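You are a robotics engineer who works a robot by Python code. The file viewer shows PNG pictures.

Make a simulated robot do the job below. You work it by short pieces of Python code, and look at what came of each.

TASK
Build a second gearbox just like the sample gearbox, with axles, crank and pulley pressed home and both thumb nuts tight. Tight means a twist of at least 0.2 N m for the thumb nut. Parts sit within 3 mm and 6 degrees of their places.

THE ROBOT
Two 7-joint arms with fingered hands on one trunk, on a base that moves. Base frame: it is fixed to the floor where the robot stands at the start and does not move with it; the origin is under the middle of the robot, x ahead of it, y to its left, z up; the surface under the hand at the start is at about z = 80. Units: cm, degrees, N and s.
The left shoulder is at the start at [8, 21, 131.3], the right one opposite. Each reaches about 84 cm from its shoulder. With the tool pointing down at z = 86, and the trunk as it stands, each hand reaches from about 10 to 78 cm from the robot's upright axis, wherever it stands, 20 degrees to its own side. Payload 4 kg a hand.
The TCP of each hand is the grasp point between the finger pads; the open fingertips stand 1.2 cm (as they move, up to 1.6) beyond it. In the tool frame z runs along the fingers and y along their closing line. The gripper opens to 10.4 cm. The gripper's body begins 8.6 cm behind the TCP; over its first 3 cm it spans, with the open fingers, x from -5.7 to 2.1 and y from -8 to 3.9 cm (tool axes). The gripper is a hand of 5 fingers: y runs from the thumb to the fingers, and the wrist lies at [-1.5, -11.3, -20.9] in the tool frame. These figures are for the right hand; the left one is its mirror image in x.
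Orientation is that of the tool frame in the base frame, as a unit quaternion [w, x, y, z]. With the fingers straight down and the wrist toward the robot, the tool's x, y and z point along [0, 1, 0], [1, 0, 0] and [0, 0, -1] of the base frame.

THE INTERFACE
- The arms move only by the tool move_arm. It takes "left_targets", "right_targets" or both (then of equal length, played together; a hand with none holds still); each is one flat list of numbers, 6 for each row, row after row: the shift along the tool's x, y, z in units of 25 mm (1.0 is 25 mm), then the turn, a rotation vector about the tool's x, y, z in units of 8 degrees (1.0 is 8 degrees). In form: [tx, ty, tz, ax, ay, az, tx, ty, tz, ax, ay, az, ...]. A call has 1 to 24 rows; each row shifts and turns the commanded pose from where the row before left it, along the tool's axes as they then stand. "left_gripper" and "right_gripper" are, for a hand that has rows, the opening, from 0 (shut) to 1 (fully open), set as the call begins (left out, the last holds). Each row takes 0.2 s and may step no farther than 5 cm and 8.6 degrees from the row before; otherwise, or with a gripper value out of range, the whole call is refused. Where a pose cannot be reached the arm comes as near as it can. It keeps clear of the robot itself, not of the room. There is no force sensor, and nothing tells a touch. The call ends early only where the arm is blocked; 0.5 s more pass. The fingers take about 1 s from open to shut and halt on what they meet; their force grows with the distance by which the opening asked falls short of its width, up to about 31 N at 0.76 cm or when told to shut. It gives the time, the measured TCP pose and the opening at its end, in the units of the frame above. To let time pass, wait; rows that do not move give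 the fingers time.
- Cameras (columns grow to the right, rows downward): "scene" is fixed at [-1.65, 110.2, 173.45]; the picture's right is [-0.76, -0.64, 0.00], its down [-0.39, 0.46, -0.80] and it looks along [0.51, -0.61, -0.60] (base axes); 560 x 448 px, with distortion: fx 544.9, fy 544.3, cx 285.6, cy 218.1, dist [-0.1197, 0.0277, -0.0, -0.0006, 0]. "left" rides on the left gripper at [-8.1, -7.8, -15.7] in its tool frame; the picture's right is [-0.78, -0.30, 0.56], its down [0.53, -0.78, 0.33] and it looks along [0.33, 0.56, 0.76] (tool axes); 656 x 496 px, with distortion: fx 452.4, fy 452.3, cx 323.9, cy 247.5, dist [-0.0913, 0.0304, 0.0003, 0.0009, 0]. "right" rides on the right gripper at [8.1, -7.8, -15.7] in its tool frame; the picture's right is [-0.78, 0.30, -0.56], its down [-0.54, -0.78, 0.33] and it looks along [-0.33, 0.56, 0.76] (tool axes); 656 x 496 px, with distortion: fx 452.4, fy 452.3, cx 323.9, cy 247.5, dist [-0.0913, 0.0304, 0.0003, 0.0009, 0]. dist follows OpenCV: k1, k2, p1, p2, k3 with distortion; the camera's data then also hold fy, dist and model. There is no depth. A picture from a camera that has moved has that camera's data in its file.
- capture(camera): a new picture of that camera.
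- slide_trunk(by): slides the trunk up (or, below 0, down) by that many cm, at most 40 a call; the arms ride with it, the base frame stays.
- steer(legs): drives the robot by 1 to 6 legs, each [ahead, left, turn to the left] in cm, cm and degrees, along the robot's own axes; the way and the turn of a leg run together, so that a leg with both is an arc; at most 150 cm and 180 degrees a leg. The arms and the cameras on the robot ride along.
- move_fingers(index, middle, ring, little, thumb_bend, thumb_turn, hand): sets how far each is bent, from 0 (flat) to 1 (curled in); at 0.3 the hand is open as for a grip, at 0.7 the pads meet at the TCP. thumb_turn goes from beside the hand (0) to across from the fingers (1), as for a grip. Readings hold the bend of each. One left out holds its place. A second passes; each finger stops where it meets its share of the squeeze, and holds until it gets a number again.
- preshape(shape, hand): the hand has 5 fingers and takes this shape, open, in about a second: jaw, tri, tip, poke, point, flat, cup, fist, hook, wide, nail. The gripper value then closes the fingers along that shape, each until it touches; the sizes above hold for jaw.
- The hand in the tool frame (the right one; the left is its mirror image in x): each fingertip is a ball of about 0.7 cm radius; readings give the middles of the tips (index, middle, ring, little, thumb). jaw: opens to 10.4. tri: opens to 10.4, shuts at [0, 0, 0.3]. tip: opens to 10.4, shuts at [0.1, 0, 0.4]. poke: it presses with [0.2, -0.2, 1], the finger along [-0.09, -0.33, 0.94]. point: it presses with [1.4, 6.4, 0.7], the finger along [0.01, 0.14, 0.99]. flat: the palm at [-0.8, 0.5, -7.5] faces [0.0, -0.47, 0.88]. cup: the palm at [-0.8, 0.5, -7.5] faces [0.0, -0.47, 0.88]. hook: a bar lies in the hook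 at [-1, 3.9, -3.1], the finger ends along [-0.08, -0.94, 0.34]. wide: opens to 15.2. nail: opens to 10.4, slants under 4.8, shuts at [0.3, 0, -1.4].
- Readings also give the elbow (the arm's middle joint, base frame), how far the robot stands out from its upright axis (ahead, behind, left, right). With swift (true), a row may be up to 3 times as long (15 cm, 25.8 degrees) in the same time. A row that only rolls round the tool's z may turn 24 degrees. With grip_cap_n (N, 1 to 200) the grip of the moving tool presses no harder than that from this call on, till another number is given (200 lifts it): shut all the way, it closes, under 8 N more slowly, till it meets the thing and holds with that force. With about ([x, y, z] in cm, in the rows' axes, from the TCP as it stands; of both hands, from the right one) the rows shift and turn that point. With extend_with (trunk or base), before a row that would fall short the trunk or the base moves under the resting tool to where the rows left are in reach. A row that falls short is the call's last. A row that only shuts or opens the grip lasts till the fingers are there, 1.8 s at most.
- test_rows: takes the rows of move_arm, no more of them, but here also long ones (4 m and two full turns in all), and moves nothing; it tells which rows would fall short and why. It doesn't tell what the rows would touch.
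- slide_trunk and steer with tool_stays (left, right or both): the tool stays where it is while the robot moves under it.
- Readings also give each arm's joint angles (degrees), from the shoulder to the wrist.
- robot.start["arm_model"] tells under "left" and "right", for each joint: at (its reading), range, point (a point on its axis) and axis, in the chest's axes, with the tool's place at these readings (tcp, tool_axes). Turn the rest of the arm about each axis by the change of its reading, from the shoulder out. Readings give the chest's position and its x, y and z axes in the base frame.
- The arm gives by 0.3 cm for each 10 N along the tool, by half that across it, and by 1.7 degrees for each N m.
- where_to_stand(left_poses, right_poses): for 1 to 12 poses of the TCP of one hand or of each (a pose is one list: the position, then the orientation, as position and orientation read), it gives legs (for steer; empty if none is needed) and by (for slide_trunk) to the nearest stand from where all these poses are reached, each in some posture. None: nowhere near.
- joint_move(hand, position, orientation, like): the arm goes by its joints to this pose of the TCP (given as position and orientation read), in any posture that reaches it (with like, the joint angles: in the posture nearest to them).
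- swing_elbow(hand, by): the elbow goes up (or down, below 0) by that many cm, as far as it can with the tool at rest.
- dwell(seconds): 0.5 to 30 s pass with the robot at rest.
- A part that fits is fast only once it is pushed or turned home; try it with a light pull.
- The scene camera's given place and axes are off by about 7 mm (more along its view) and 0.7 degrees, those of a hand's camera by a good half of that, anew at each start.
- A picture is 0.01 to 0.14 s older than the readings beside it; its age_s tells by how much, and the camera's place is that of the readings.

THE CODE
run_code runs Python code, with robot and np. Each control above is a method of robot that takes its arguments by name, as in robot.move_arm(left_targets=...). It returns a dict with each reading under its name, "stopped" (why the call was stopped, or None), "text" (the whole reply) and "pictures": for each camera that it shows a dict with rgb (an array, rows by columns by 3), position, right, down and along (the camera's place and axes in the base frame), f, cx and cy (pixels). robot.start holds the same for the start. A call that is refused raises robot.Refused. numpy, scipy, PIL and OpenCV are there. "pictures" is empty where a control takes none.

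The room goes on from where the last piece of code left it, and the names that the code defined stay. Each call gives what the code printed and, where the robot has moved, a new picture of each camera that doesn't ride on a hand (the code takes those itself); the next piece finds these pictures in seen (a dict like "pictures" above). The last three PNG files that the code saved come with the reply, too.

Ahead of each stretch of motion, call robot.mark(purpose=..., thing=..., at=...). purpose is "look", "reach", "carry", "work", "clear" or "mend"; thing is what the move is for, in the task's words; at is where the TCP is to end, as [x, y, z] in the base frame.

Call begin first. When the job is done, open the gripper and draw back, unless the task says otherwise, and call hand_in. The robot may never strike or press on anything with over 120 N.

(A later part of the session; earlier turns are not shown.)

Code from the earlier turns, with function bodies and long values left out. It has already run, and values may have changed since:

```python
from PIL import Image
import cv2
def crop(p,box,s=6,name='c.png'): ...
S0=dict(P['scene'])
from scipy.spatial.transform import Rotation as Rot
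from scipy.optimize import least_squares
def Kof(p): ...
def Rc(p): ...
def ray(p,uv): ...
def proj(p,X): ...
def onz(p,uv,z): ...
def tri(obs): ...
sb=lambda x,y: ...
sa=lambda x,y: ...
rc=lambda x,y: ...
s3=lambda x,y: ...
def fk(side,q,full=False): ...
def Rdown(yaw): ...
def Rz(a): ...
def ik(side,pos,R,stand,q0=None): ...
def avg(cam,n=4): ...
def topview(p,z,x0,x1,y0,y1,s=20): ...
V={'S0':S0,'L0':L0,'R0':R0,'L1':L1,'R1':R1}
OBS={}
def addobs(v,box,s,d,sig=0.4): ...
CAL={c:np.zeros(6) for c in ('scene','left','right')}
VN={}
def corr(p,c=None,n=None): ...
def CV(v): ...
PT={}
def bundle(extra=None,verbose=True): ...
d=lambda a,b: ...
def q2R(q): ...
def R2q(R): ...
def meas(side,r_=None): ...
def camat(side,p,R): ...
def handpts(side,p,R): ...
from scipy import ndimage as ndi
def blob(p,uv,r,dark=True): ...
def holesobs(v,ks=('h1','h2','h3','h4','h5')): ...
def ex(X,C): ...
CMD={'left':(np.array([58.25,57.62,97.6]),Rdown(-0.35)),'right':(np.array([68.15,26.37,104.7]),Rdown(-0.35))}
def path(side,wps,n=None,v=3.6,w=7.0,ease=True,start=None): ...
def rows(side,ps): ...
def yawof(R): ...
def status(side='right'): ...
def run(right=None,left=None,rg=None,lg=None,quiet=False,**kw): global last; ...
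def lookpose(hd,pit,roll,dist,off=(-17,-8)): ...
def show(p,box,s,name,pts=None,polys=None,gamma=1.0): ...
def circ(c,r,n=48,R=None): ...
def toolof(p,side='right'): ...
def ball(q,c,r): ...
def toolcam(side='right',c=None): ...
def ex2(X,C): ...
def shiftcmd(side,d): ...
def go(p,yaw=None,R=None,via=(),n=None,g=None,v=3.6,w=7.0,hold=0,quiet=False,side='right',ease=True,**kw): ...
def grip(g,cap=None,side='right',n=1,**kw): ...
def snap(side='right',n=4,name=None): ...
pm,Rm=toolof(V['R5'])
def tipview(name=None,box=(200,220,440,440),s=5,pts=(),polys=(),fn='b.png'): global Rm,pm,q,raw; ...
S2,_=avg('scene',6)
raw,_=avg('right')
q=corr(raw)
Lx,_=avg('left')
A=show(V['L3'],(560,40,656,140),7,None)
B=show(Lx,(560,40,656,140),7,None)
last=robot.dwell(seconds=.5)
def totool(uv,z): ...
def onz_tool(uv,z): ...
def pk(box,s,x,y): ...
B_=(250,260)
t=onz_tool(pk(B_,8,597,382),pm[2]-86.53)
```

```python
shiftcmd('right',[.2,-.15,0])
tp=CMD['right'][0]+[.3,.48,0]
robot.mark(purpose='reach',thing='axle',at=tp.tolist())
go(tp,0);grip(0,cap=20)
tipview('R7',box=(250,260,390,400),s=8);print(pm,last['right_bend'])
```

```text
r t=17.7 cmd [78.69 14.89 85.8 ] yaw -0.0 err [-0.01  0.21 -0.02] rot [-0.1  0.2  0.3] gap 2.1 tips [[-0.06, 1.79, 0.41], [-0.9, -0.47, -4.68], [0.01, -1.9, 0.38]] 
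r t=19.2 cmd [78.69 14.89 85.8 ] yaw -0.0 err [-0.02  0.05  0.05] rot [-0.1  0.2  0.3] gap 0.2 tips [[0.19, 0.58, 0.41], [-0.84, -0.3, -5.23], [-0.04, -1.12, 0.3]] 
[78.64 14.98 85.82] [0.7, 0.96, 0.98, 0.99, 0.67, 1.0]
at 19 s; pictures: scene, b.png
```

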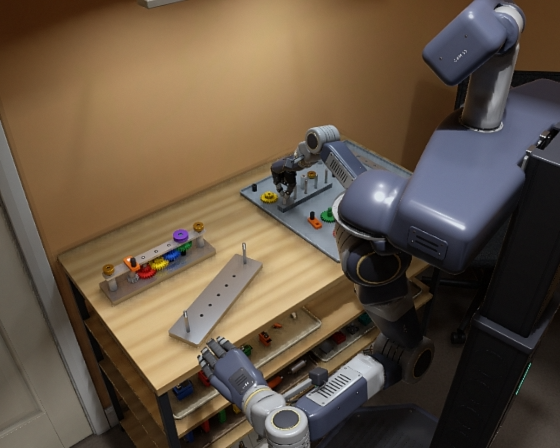

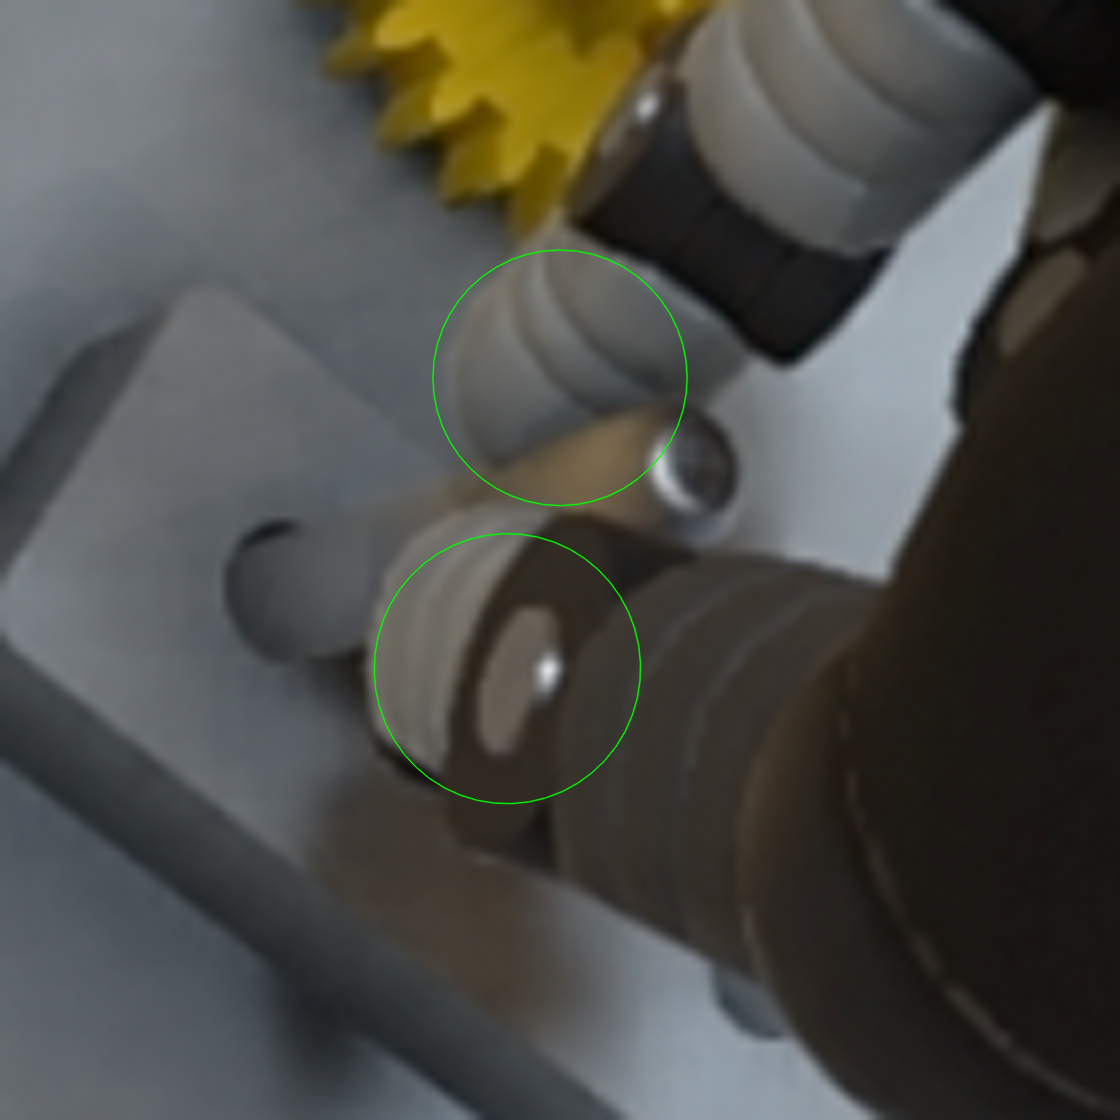

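```python
print('top tool',onz_tool(pk(B_,8,695,466),pm[2]-86.53),'hole',onz_tool(pk(B_,8,290,592),pm[2]-82.1))
c=CMD['right'][0]
robot.mark(purpose='carry',thing='axle',at=[c[0],c[1],90])
go(c+[0,0,4.2],v=.9)
tipview('R8',box=(235,270,375,410),s=8);print(pm,last['right_bend'])
show(q,(0,0,656,496),2,'a.png',gamma=.8);
```

```text
top tool [-0.18 -0.06 -0.71] hole [-0.17  0.11  3.72]
r t=20.8 cmd [78.69 14.89 90.  ] yaw -0.0 err [ 0.01  0.01 -0.14] rot [-0.1  0.2  0.3] gap 0.23 tips [[0.19, 0.58, 0.41], [-0.97, -0.16, -5.86], [-0.04, -1.12, 0.3]] 
[78.58 14.86 89.92] [0.69, 1.0, 1.0, 1.0, 0.67, 1.0]
at 21 s; pictures: scene, b.png, a.png
```

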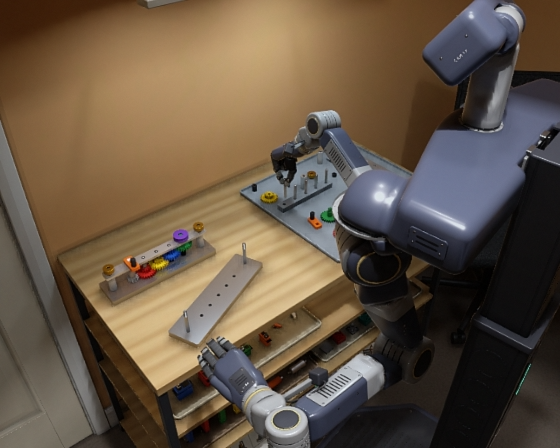

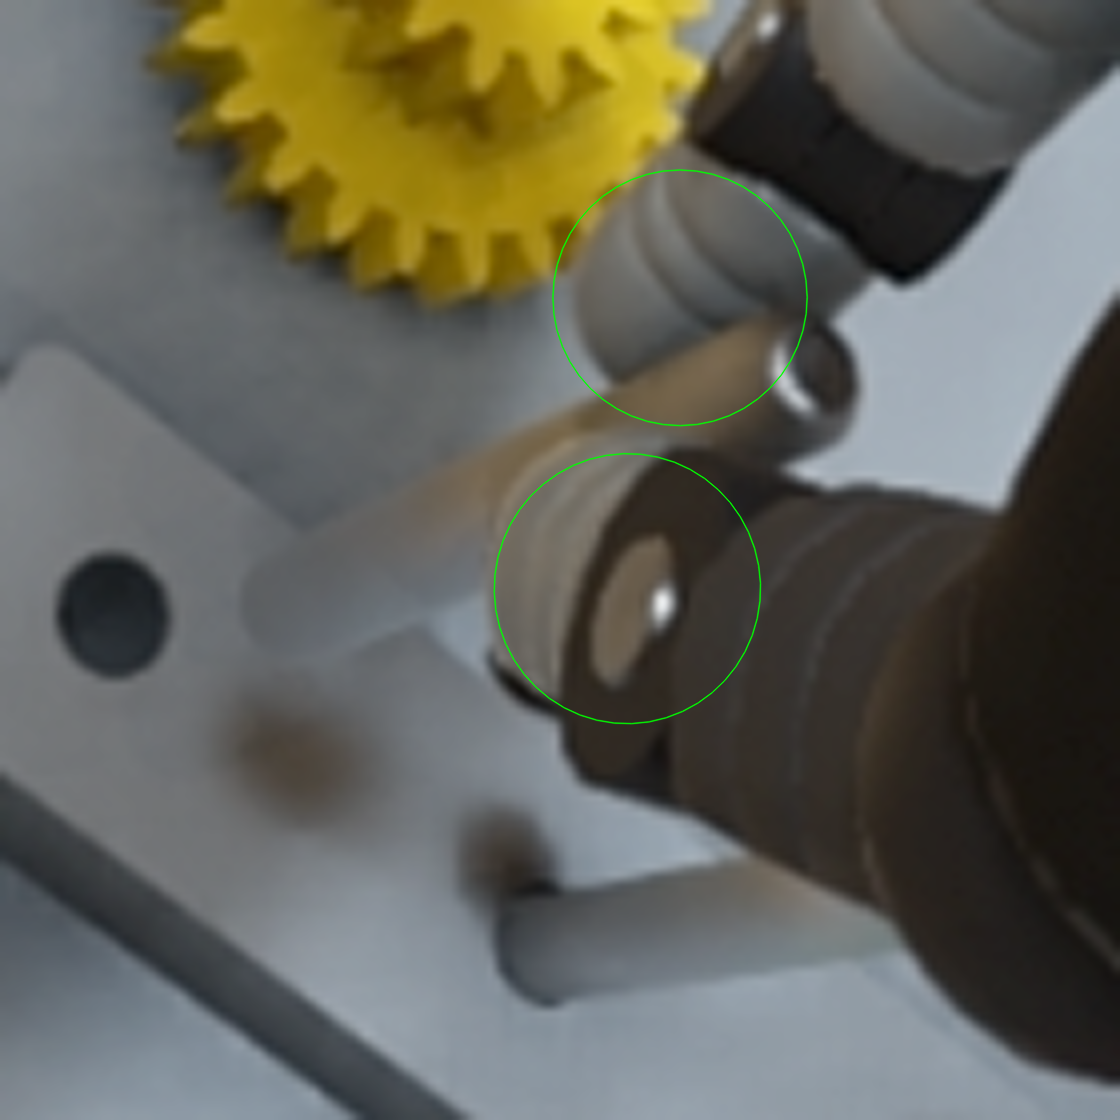

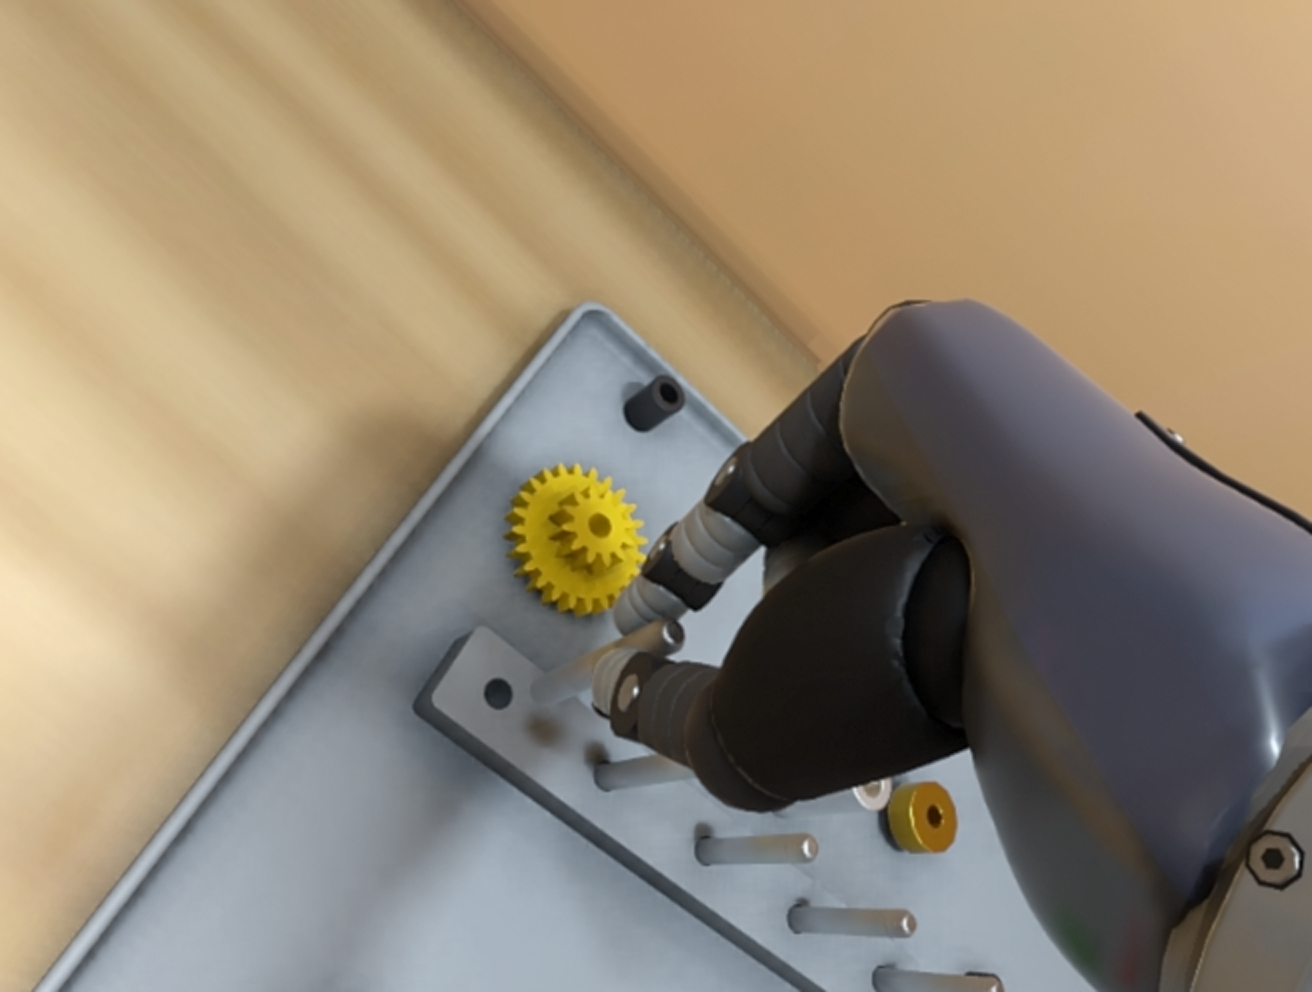

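```python
def arc(p1,yaw1,zs,side='right',up=None,R1=None,k=6.):
    # rounded path: rises to zs, travels, comes down on p1
    p0,R0_=CMD[side];p1=np.array(p1,float);R1=Rdown(yaw1) if R1 is None else R1
    D=np.linalg.norm((p1-p0)[:2]);u=np.r_[(p1-p0)[:2]/max(D,1e-6),0];k_=min(k,D/2)
    A=np.r_[p0[:2],max(zs,p0[2])];B=np.r_[p1[:2],max(zs,p1[2])];pts=[]
    for t in np.linspace(0,1,7)[1:]: pts.append((1-t)**2*p0+2*t*(1-t)*A+t*t*(A+u*k_))
    for t in np.linspace(0,1,7): pts.append((1-t)**2*(B-u*k_)+2*t*(1-t)*B+t*t*p1)
    rv=Rot.from_matrix(R0_.T@R1).as_rotvec()
    L=np.cumsum(np.linalg.norm(np.diff(np.vstack([p0]+pts),axis=0),axis=1));L/=L[-1]
    return [(p,R0_@Rot.from_rotvec(rv*f).as_matrix()) for p,f in zip(pts,L)]
def goarc(p1,yaw1,zs,g=None,v=3.8,side='right',R1=None,k=6.,w=7.,**kw):
    ps=path(side,arc(p1,yaw1,zs,side,R1=R1,k=k),v=v,w=w)
    while len(ps)>24: run(**{side:ps[:20],side[0]+'g':g},quiet=True,**kw);ps=ps[20:];g=None
    return run(**{side:ps,side[0]+'g':g},**kw)
YB=np.degrees(np.arctan2(*(PT['h1']-PT['h5'])[[1,0]]))-90;print(YB)
AX={k:onz(q,pk((0,0),2,*uv),86.53) for k,uv in {'ax3':(811,847),'ax4':(909,922)}.items()};print(AX)
RH={k:onz(q,uv,82.1) for k,uv in {'1':pk((235,270),8,112,615),'2':pk((235,270),8,545,940)}.items()};print(RH)
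print('tip',onz_tool(pk((235,270),8,295,600),5.5),'top',onz_tool(pk((235,270),8,817,372),-.71))
h=PT['h1'];tp=[h[0],h[1],81.62+5.6+1.5]
robot.mark(purpose='carry',thing='axle',at=tp)
goarc(tp,YB,95.5)
def two(rbox=(200,270,380,410),rs=7,lbox=None,ls=10,pts=(),polys=(),gamma=.8):
    global ql,rawl,LB
    tipview(box=rbox,s=rs,pts=pts,polys=polys);rawl,_=avg('left',6);rawl['position']=V['L3']['position'];ql=dict(CV('L3'));ql['rgb']=rawl['rgb']
    if lbox is None:
        u=proj(ql,CMD['right'][0]+[0,0,-3])[0].round().astype(int);lbox=(u[0]-50,u[1]-55,u[0]+50,u[1]+55)
    LB=lbox;print('lbox',lbox,ls,'rbox',rbox,rs,'pm',pm)
    show(ql,lbox,ls,'a.png',proj(ql,pts) if len(pts) else None,[proj(ql,x) for x in polys],gamma=gamma)
two(pts=[PT['h%d'%i] for i in (1,2,3)]);show(q,(0,0,656,496),2,'c.png',proj(q,[PT[k] for k in ['h1','h2','h3','h4','h5','s1','s2']]));
```

```text
13.445007229121714
{'ax3': array([77.51,  6.39, 86.53]), 'ax4': array([76.95,  2.27, 86.53])}
{'1': array([78.62, 14.82, 82.1 ]), '2': array([78.06, 10.74, 82.1 ])}
tip [-0.38 -0.06  5.5 ] top [-0.16  0.02 -0.71]
r t=24.6 cmd [65.86 58.94 88.72] yaw 13.4 err [-0.21  0.1  -0.02] rot [0.2 0.  0. ] gap 0.24 tips [[0.19, 0.58, 0.41], [-0.97, -0.16, -5.86], [-0.08, -1.11, 0.18]] 
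lbox (np.int64(352), np.int64(143), np.int64(452), np.int64(253)) 10 rbox (200, 270, 380, 410) 7 pm [65.59 59.01 88.77]
at 25 s; pictures: scene, b.png, a.png, c.png
```

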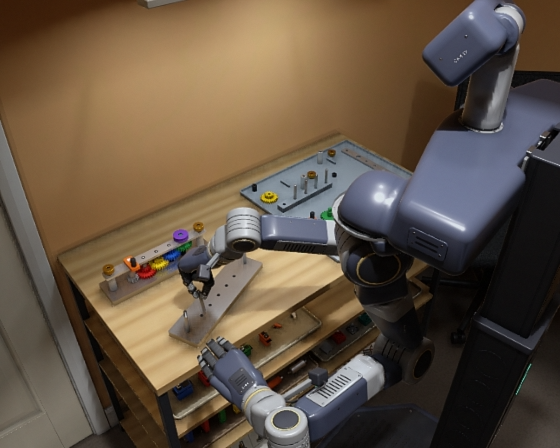

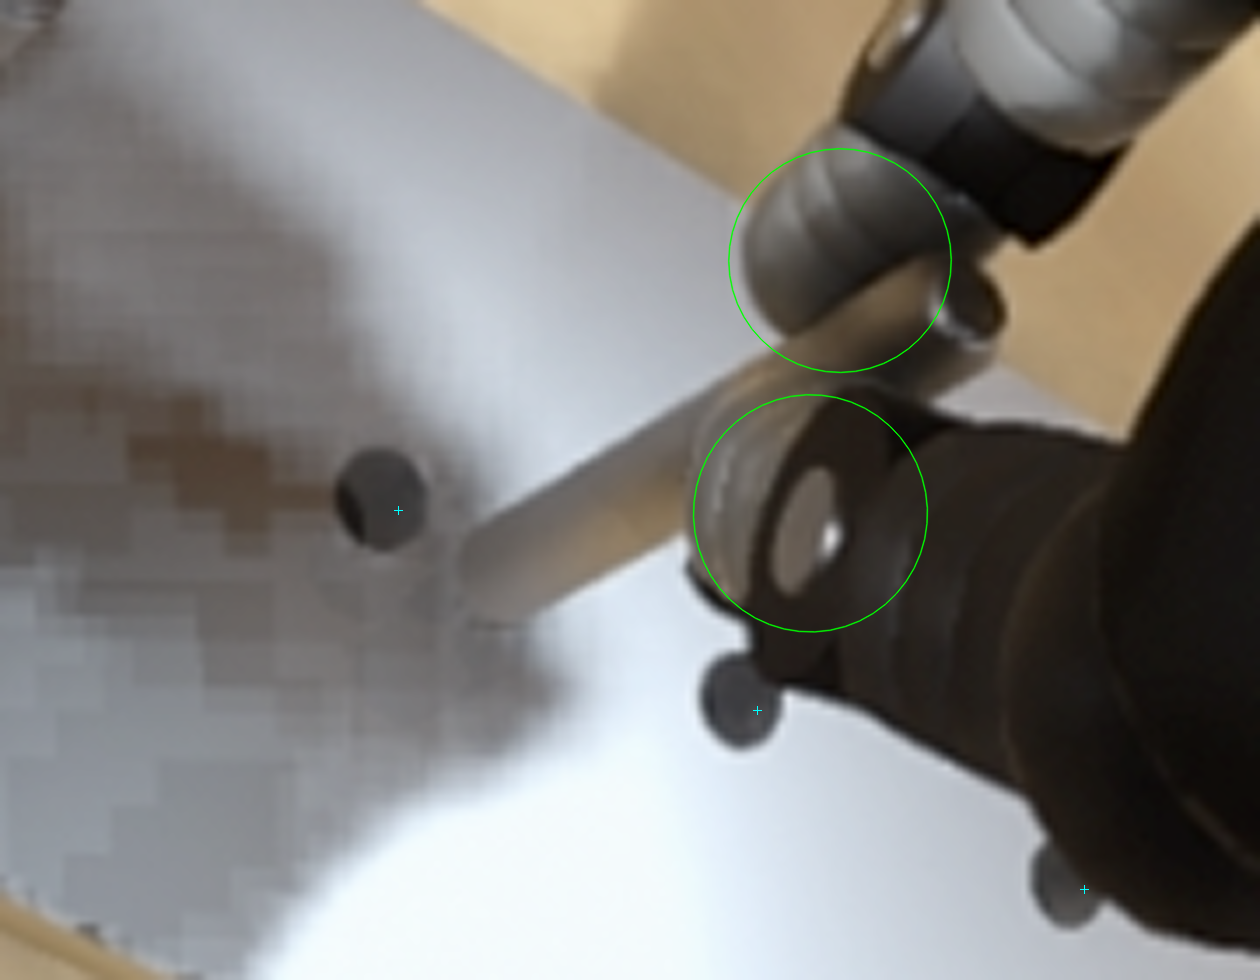

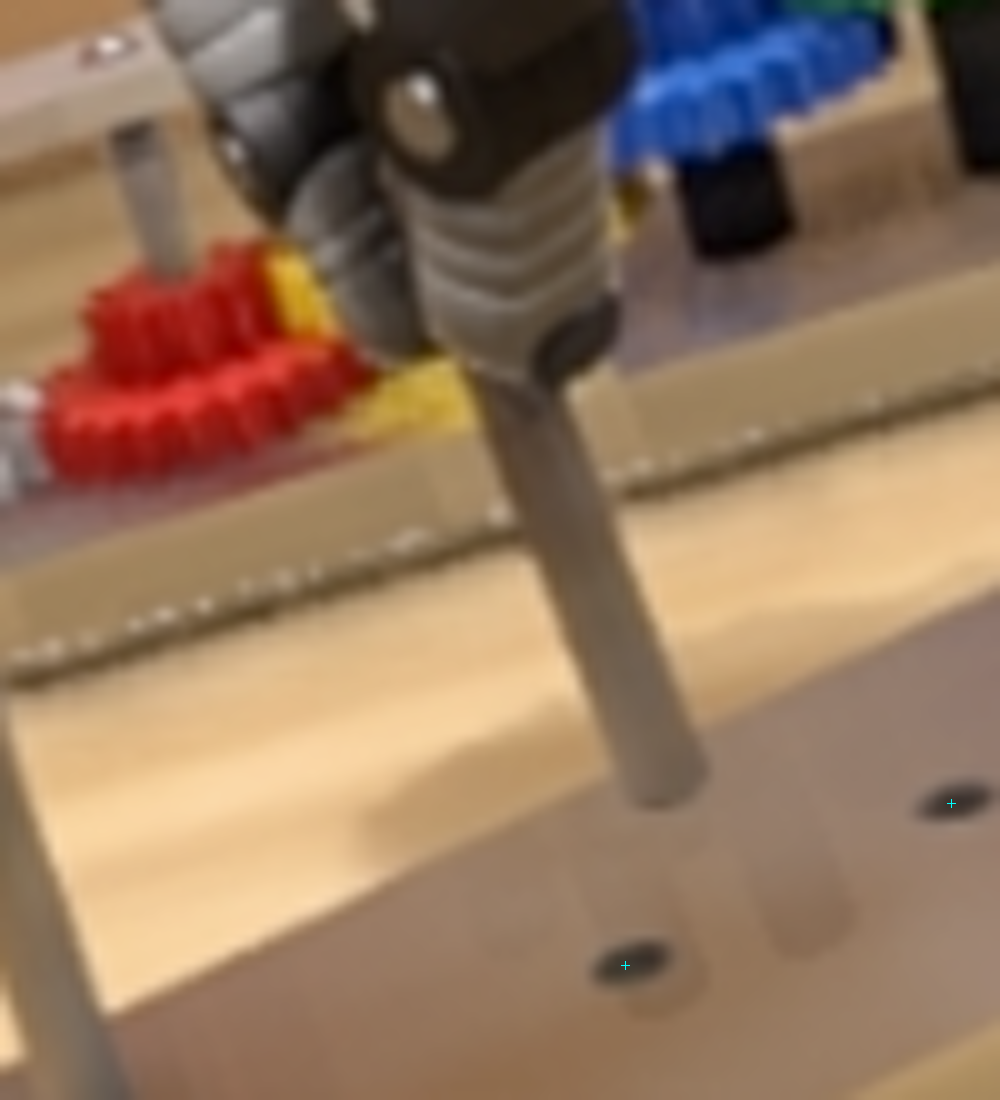

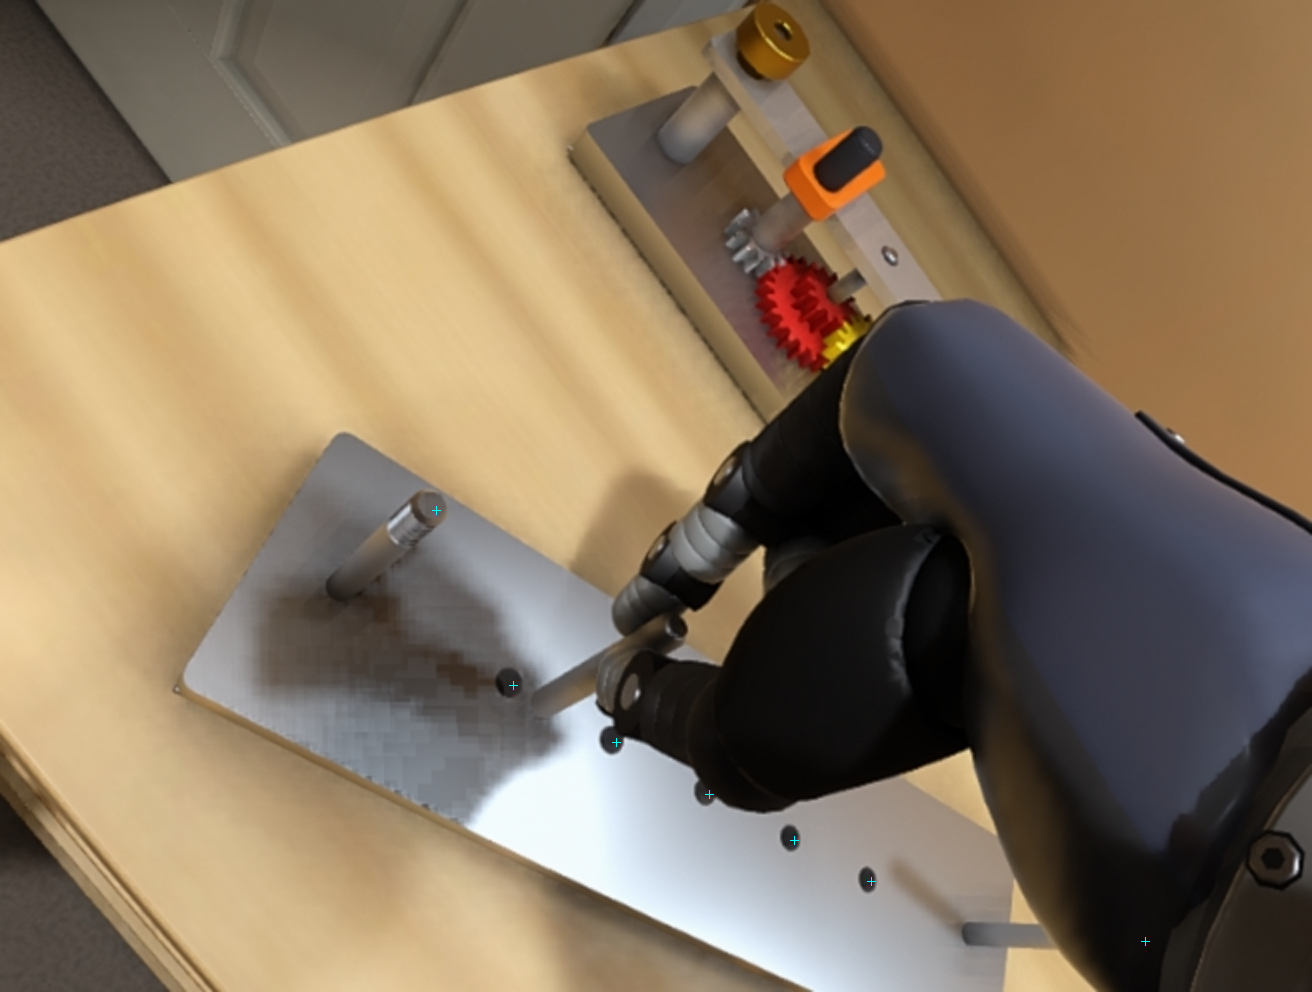

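```python
# drop tray points from views taken after the tray moved (none were added); add this view of the plate
V['R9']=raw
addobs('R9',(200,270),7,{'h1':(380,499)},.25);addobs('R9',(0,0),2,{'s1':(429,508),'SnutL':(783,30),'Sax2':(890,256)},.6)
for k,uv in (('h4',(790,838)),('h5',(867,879))): OBS[('R9',k)]=(blob(raw,pk((0,0),2,*uv),5),.25)
bundle(ex2,verbose=False);print(CAL,VN['R9'],VN['L3']);print({k:PT[k] for k in ('h1','h5','s1','s2')})
def samp(img,uv):
    uv=np.asarray(uv,np.float32);return np.stack([ndi.map_coordinates(img[...,c],[uv[...,1],uv[...,0]],order=3,prefilter=False,mode='nearest') for c in range(3)],-1)
def prep(p): return np.stack([ndi.spline_filter(p['rgb'][...,c].astype(float)) for c in range(3)],-1)
def edgesearch(img,uv,nrm,rng):
    s=np.arange(-rng-1,rng+1.01,.25);v=samp(img,uv[:,None]+s[None,:,None]*nrm[:,None]);g=np.linalg.norm(v[:,4:]-v[:,:-4],axis=2);s=s[2:-2]
    g2=g*np.exp(-.5*(s/(rng*1.2))**2);i=np.clip(g2.argmax(1),1,len(s)-2);j=np.arange(len(uv))
    a,b,c=g[j,i-1],g[j,i],g[j,i+1];off=np.clip(.5*(a-c)/np.minimum(a-2*b+c,-1e-6),-1,1)
    return s[i]+.25*off,b
def silh(q,A,B,r,ts):
    ax=(B-A)/np.linalg.norm(B-A);C=A+np.outer(ts,B-A);v=C-q['position'];n=np.cross(ax,v);n/=np.linalg.norm(n,axis=1)[:,None]
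    return proj(q,C+r*n),proj(q,C-r*n)
def fitrod(views,A,B,r,rng=(3,2,1.5),freer=False):
    # views: (cam, trange side1, trange side2); A bottom, B top; z of both ends held
    A=np.array(A,float);B=np.array(B,float);imgs=[prep(v[0]) for v in views]
    for rg in rng:
        E=[]
        for (q_,*tr),img in zip(views,imgs):
            for sd in (0,1):
                if tr[sd] is None: continue
                ts=np.concatenate([np.linspace(a,b,max(3,int((b-a)*40))) for a,b in np.reshape(tr[sd],(-1,2))]);s_=silh(q_,A,B,r,ts);n=s_[0]-s_[1];d_=proj(q_,B)[0]-proj(q_,A)[0];d_/=np.linalg.norm(d_);n=np.tile([-d_[1],d_[0]],(len(ts),1))
                o,g=edgesearch(img,s_[sd],n,rg);E.append((q_,sd,ts,s_[sd]+o[:,None]*n,n,np.clip(g/15,0,1)))
        def f(x):
            a=np.r_[x[:2],A[2]];b=np.r_[x[2:4],B[2]]
            return np.concatenate([((silh(q_,a,b,x[4],ts)[sd]-e)*n).sum(1)*w for q_,sd,ts,e,n,w in E]+[[(x[4]-r)*(1 if freer else 1000)],(x[:4]-np.r_[A[:2],B[:2]])*.2])
        s=least_squares(f,np.r_[A[:2],B[:2],r],loss='cauchy',f_scale=.4);A[:2]=s.x[:2];B[:2]=s.x[2:4];r=s.x[4]
    return A,B,r,np.median(abs(s.fun))
def rodpolys(q_,A,B,r):
    a,b=silh(q_,A,B,r,np.linspace(0,1,5));ax=(B-A)/np.linalg.norm(B-A);R_=Rot.align_vectors([ax],[[0,0,1]])[0].as_matrix()
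    return [a,b,proj(q_,circ(A,r,R=R_)),proj(q_,circ(B,r,R=R_))]
q=CV('R9');ql=dict(CV('L3'));ql['rgb']=rawl['rgb']
A,e=tri([(q,pk((200,270),7,507,575)),(ql,pk(LB[:2],10,662,785))]);print('tip',A,e)
B=onz(q,pk((200,270),7,968,307),pm[2]+.71)
A,B,r_,e=fitrod([(q,(.05,.42),(.05,.42)),(ql,(.06,.62),(.06,.62))],A,B,.37,freer=True);print(A,B,r_,e,'tilt',np.degrees((B-A)[:2]/(B-A)[2]))
show(q,(200,270,380,410),7,'b.png',polys=rodpolys(q,A,B,r_)+[proj(q,circ(PT['h1'],.4))],gamma=.8);show(ql,LB,10,'a.png',polys=rodpolys(ql,A,B,r_)+[proj(ql,circ(PT['h1'],.4))],gamma=.8);
```

```text
{'scene': array([-0.01, -0.53, -1.36, -0.8 ,  0.24, -0.17]), 'left': array([ 0.04,  0.21, -0.81,  0.09,  0.35, -0.33]), 'right': array([-0.03,  0.43, -0.37, -0.11, -0.35,  0.09])} [ 0.05  0.02  0.01 -0.04  0.07  0.01] [-0.05  0.01 -0.01 -0.04 -0.07  0.02]
{'h1': array([65.84, 59.01, 81.61]), 'h5': array([69.2 , 45.01, 81.62]), 's1': array([64.6 , 64.17, 88.1 ]), 's2': array([70.43, 39.85, 88.1 ])}
tip [65.3  58.35 83.39] [[-0.1, -0.1], [0.1, -0.1]]
[65.55 58.26 83.39] [66.14 58.68 89.48] 0.3932459714849827 0.10615212515092651 tilt [5.6  3.93]
at 25 s; pictures: b.png, a.png
```

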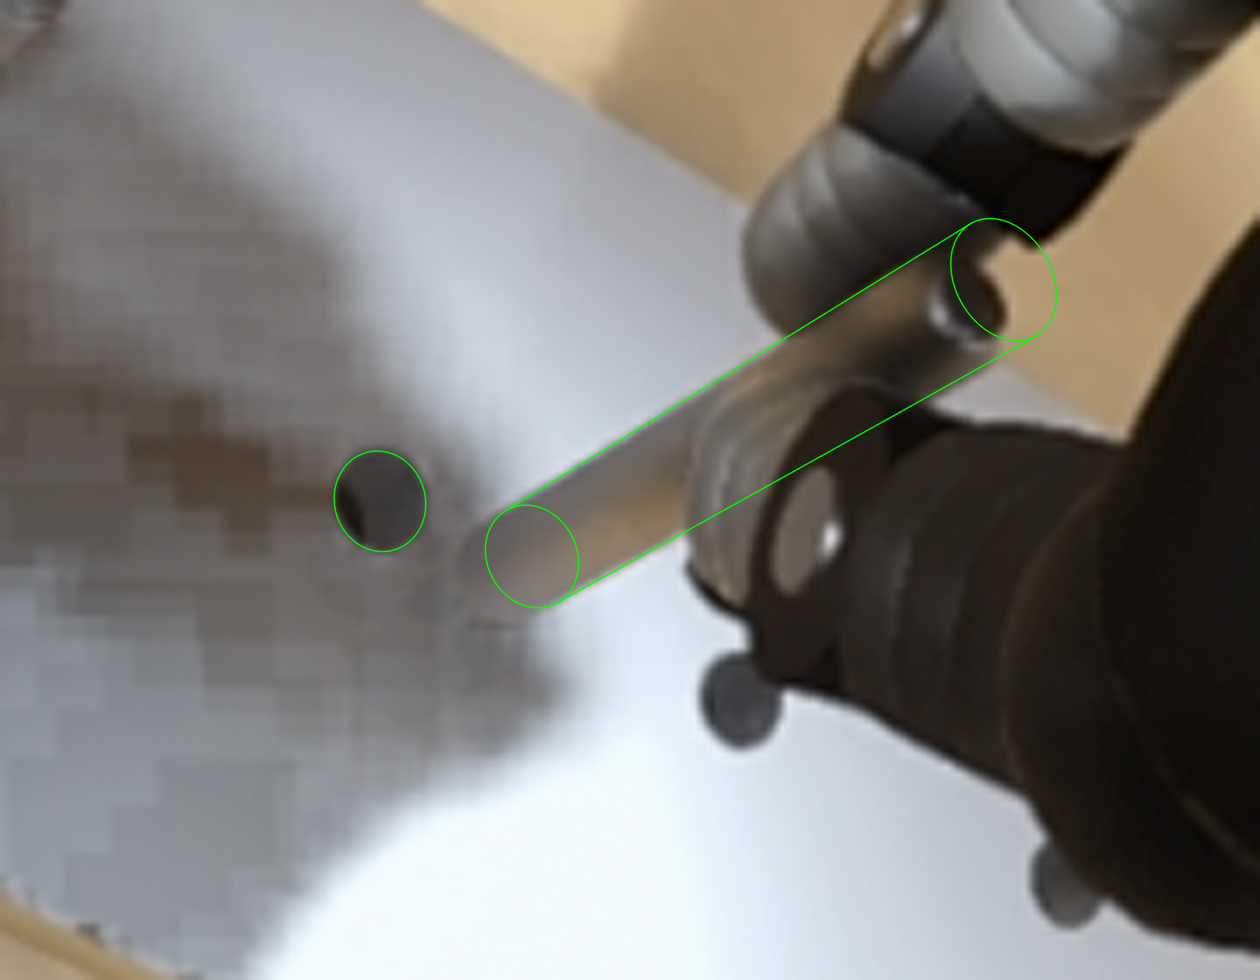

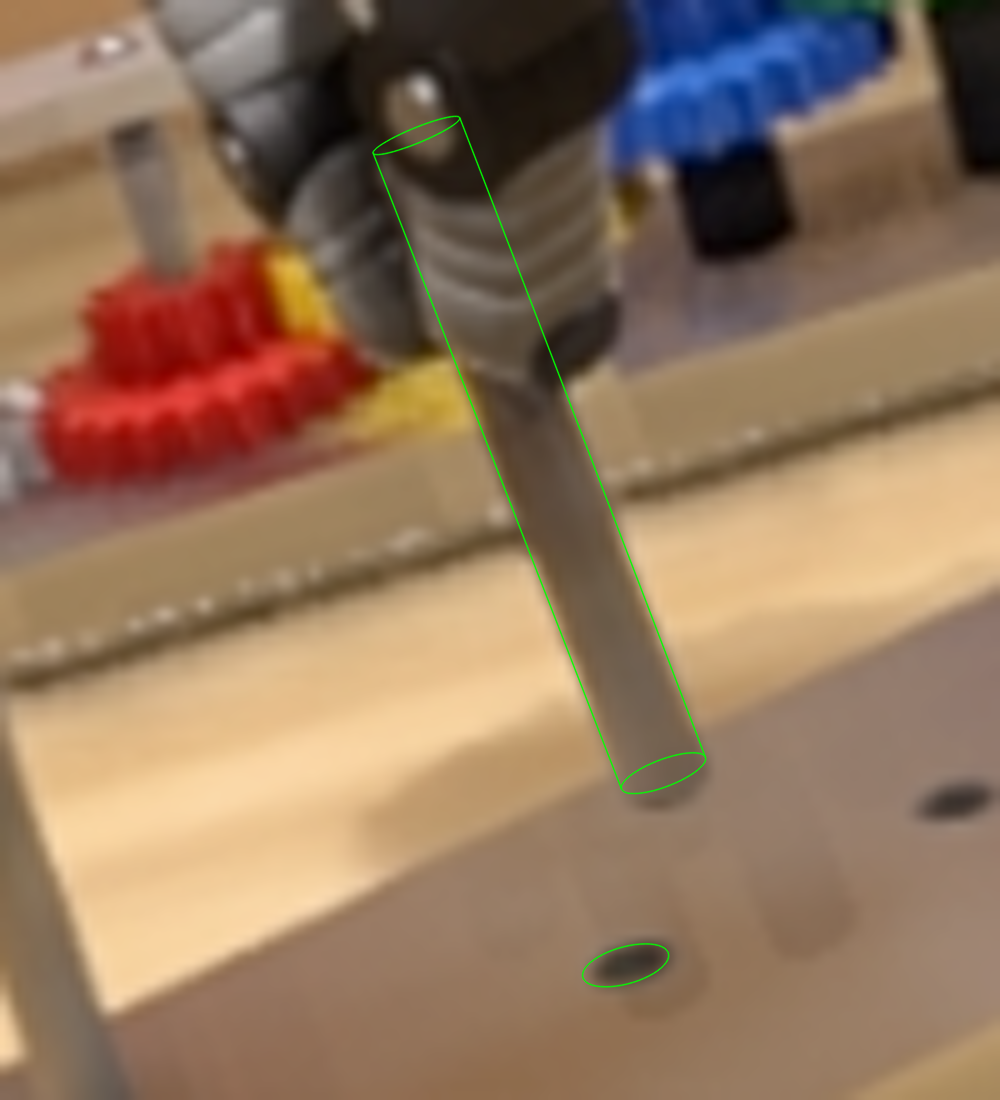

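```python
def regleft(rawl):
    # register the parked left camera on static things (sample end, plate corners)
    g=lambda p:cv2.cvtColor(p['rgb'],cv2.COLOR_RGB2GRAY).astype(np.float32)
    a,b=g(V['L3']),g(rawl);q0=CV('L3');src=[];dst=[]
    for (x,y) in [(366,292),(333,264),(620,160),(186,128),(178,95),(297,163),(386,390),(560,385),(500,378),(483,102)]:
        T=a[y-9:y+10,x-9:x+10];S=b[y-13:y+14,x-13:x+14]
        m=cv2.matchTemplate(cv2.resize(S,None,fx=4,fy=4,interpolation=cv2.INTER_CUBIC),cv2.resize(T,None,fx=4,fy=4,interpolation=cv2.INTER_CUBIC),cv2.TM_CCOEFF_NORMED)
        _,mx,_,(i,j)=cv2.minMaxLoc(m)
        if mx>.93 and 0<i<32 and 0<j<32:
            fx=.5*(m[j,i-1]-m[j,i+1])/(m[j,i-1]-2*m[j,i]+m[j,i+1]);fy=.5*(m[j-1,i]-m[j+1,i])/(m[j-1,i]-2*m[j,i]+m[j+1,i])
            o,d_=ray(q0,(x,y));src.append(o+d_*(42 if y>150 and x>310 else 62 if x>250 else 100));dst.append([x+(i+fx-16)/4,y+(j+fy-16)/4])
    s=least_squares(lambda n:np.r_[((proj(corr(q0,n),src)-dst)/.12).ravel(),n/np.array([.05]*3+[.08]*3)],np.zeros(6),loss='soft_l1')
    o=corr(q0,s.x);o['rgb']=rawl['rgb'];return o,len(src),s.x
ql,n_,x_=regleft(rawl);print(n_,x_,proj(ql,PT['h1']),pk(LB[:2],10,632,963))
A,e=tri([(q,pk((200,270),7,507,575)),(ql,pk(LB[:2],10,662,785))]);print('tip',A,e)
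def truetool(qc):
    tc=toolcam();R=Rc(qc)@Rc(tc).T;return qc['position']-R@tc['position'],R
pm,Rm=truetool(q);B=onz(q,pk((200,270),7,968,307),pm[2]+.71);print(B,np.linalg.norm(B-A),'tool',Rm.T@(A-pm),Rm.T@(B-pm),np.degrees((B-A)[:2]/(B-A)[2]))
def rel(A,axis,A2,yaw=0,frac=1.):
    # commanded pose that takes held point A to A2 and held axis to vertical
    axis=axis/np.linalg.norm(axis);rv=np.cross(axis,[0,0,1]);D=Rz(yaw)@Rot.from_rotvec(frac*rv/max(np.linalg.norm(rv),1e-9)*np.arccos(min(1,axis[2]))).as_matrix()
    c,R=CMD['right'];return c+(np.array(A2)+D@(pm-A)-pm),D@R
p2,R2=rel(A,B-A,PT['h1']+[0,0,.45])
robot.mark(purpose='carry',thing='axle',at=p2.tolist())
go(p2,R=R2,n=3)
def pnp(raw,obs,sig=.25):
    q0=corr(raw);X=np.array([o[0] for o in obs]);U=np.array([o[1] for o in obs])
    s=least_squares(lambda n:np.r_[((proj(corr(q0,n),X)-U)/sig).ravel(),n/np.array([.07]*3+[.1]*3)],np.zeros(6),loss='soft_l1')
    o=corr(q0,s.x);return o,s.x,(proj(o,X)-U)
def look(holes=(),rbox=(220,280,360,400),rs=8,ls=12,lh=-4,pts=(),polys=(),gamma=.8,lw=40):
    global q,raw,ql,rawl,pm,Rm,RB,LB,RS,LS
    raw,_=avg('right');q=corr(raw);rawl,_=avg('left',6);ql,n_,x_=regleft(rawl)
    if len(holes):
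        obs=[]
        for i in holes:
            X=PT['h%d'%i];obs.append((X,blob(q,proj(q,X)[0],.37*452/np.linalg.norm(X-q['position']))))
        q,x,e=pnp(raw,obs);print('pnp',x,e.round(1).tolist())
    pm,Rm=truetool(q);u=proj(ql,pm+[0,0,lh])[0].round().astype(int);LB=(int(u[0]-lw),int(u[1]-lw),int(u[0]+lw),int(u[1]+lw));RB=rbox;RS=rs;LS=ls
    print('pm',pm,'left reg',n_)
    draw(pts,polys,gamma)
def draw(pts=(),polys=(),gamma=.8):
    for c,b,s,fn in ((q,RB,RS,'b.png'),(ql,LB,LS,'a.png')): show(c,b,s,fn,proj(c,pts) if len(pts) else None,[proj(c,x) for x in polys],gamma=gamma)
rp=lambda x,y:pk(RB[:2],RS,x,y);lp=lambda x,y:pk(LB[:2],LS,x,y)
look(holes=(4,5),polys=[circ(PT['h1'],.4)],pts=[PT['h1']+[0,0,z] for z in (.45,6.55)]);show(q,(0,0,656,496),2,'c.png');
```

```text
9 [-0.05  0.01  0.   -0.01  0.01 -0.01] [[414.53 238.82]] [414.75 238.85]
tip [65.3  58.37 83.4 ] [[-0.5, -0.4], [0.3, -0.2]]
[65.8  58.79 89.5 ] 6.1388973826074995 tool [-0.49 -0.43  5.39] [-0.19  0.15 -0.71] [4.74 3.92]
r t=25.6 cmd [65.96 59.22 87.42] yaw 13.3 err [-0.26  0.23 -0.15] rot [0.1 0.1 0.1] gap 0.28 tips [[0.16, 0.54, 0.42], [-0.97, -0.16, -5.86], [0.09, -1.12, 0.18]] 
pnp [ 0.13  0.08 -0.03 -0.06  0.07 -0.03] [[0.1, 0.2], [-0.0, -0.1]]
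pm [65.74 59.27 87.48] left reg 9
at 26 s; pictures: scene, b.png, a.png, c.png
```

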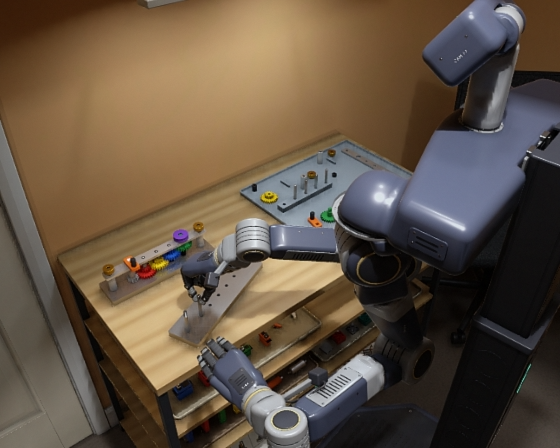

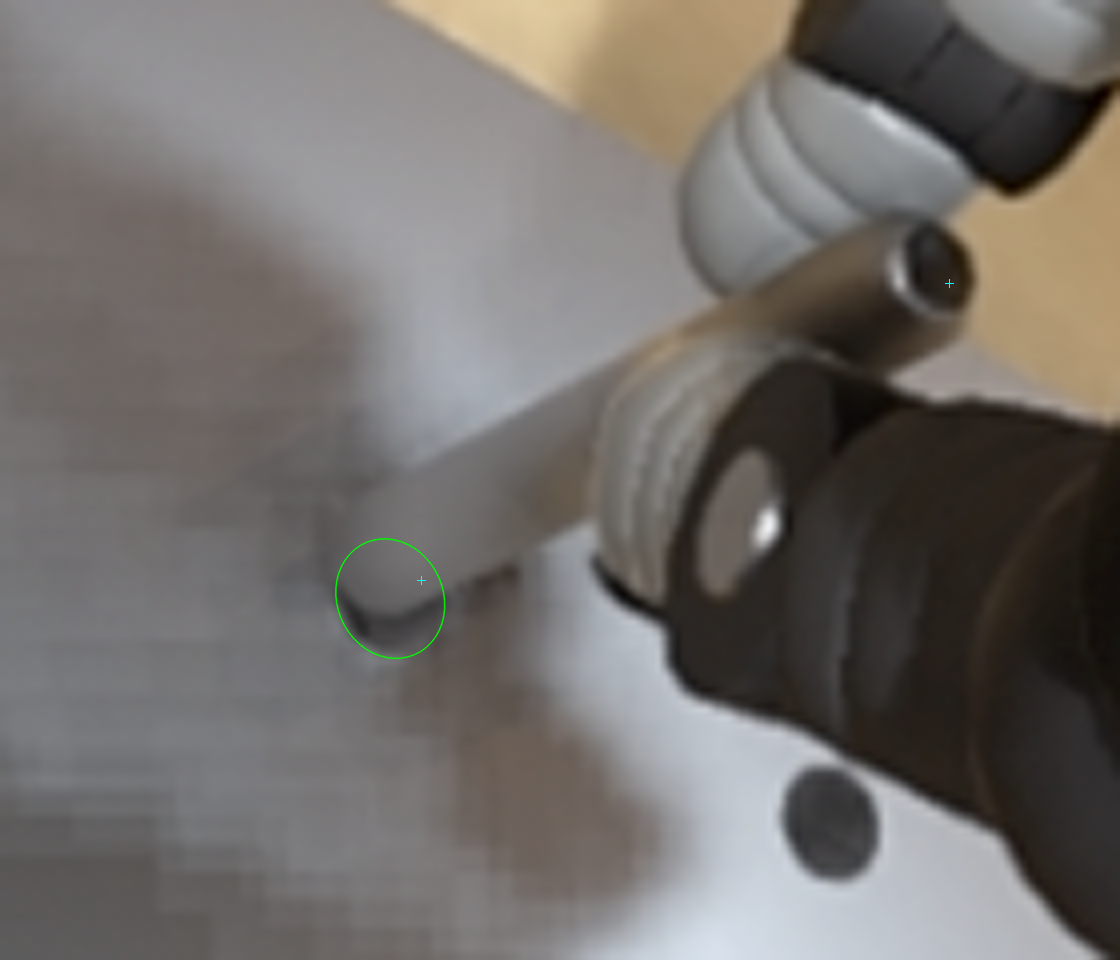

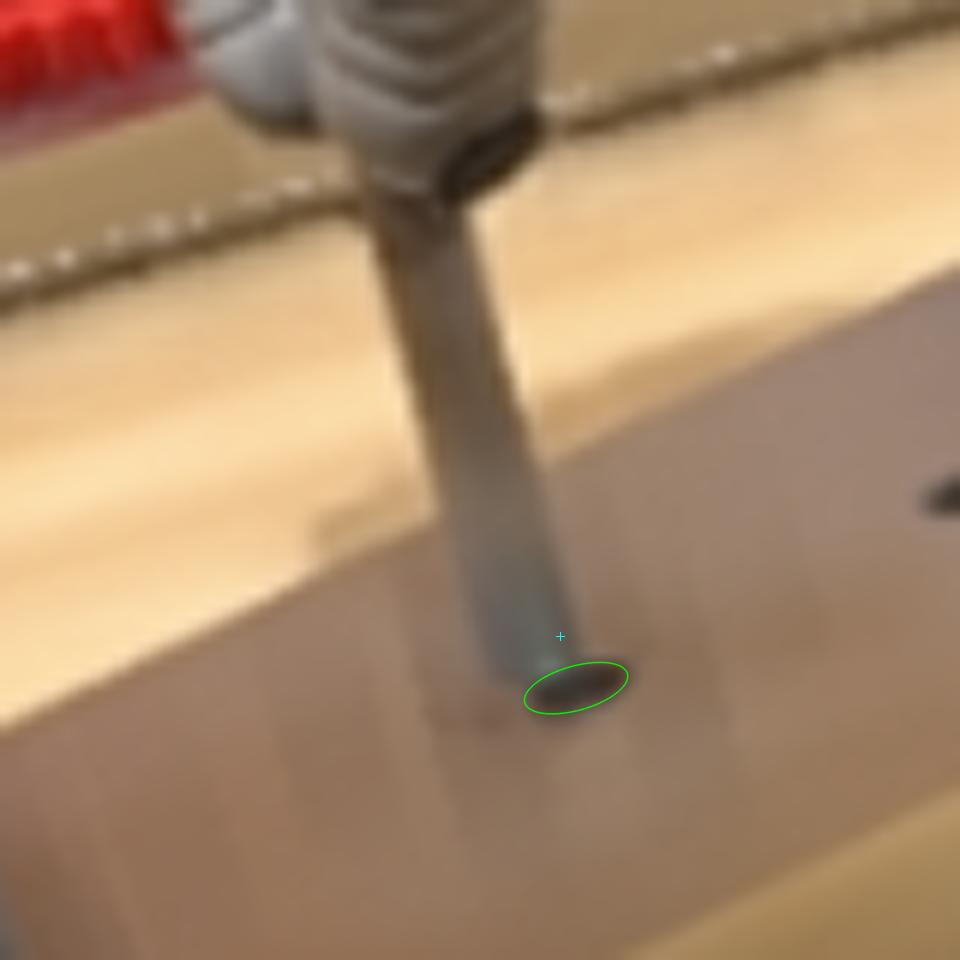

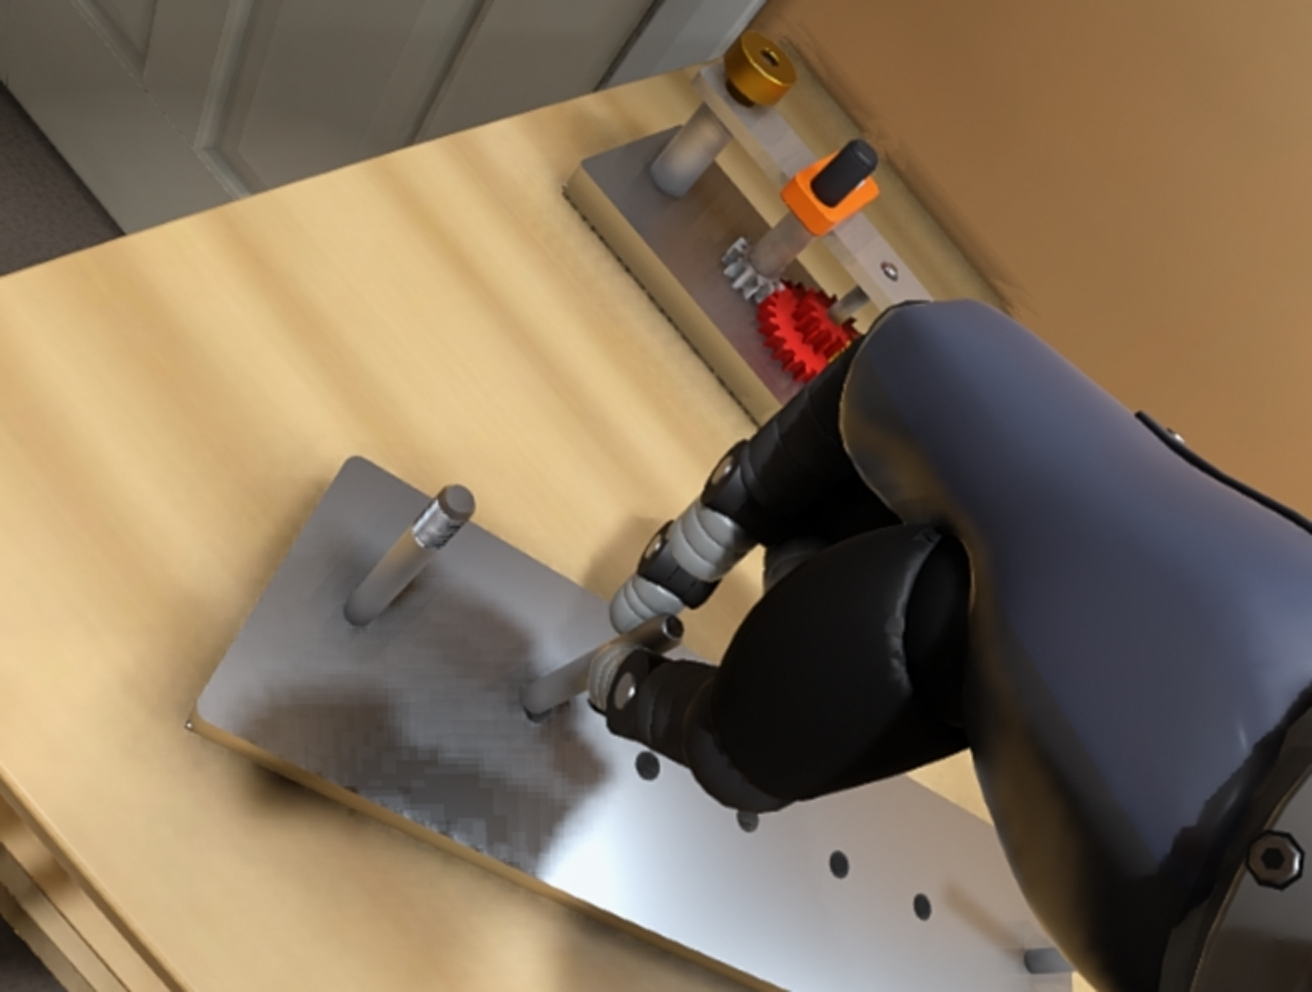

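```python
def axm(rt,lt,top,L=6.15):
    global A,B
    A,e=tri([(q,rp(*rt)),(ql,lp(*lt))]);B=onz(q,rp(*top),A[2]+L)
    print('tip',A,e,'top',B,'tool',Rm.T@(A-pm),Rm.T@(B-pm),'tilt',np.degrees((B-A)[:2]/L))
axm((398,553),(532,648),(931,268));print(A-PT['h1'])
p2,R2=rel(A,B-A,PT['h1']+[0,0,.3],frac=0);print(p2-CMD['right'][0])
go(p2,R=R2,n=2)
look(holes=(2,4,5),polys=[circ(PT['h1'],.4)],pts=[PT['h1']+[0,0,z] for z in (.3,6.45)])
```

```text
tip [65.91 59.23 82.02] [[-0.0, -0.0], [0.0, -0.0]] top [65.84 59.14 88.17] tool [-0.33 -0.35  5.44] [-0.11  0.13 -0.69] tilt [-0.7  -0.87]
[0.07 0.22 0.4 ]
[-0.07 -0.22 -0.1 ]
r t=26.2 cmd [65.9  59.   87.31] yaw 13.3 err [-0.11  0.15 -0.08] rot [ 0.1 -0.   0.1] gap 0.28 tips [[0.16, 0.54, 0.42], [-0.97, -0.16, -5.86], [0.09, -1.12, 0.18]] 
pnp [-0.    0.08 -0.04 -0.02  0.   -0.48] [[-0.3, 1.6], [0.4, -0.4], [-0.0, -0.0]]
pm [65.61 59.05 87.33] left reg 9
at 26 s; pictures: scene, b.png, a.png
```

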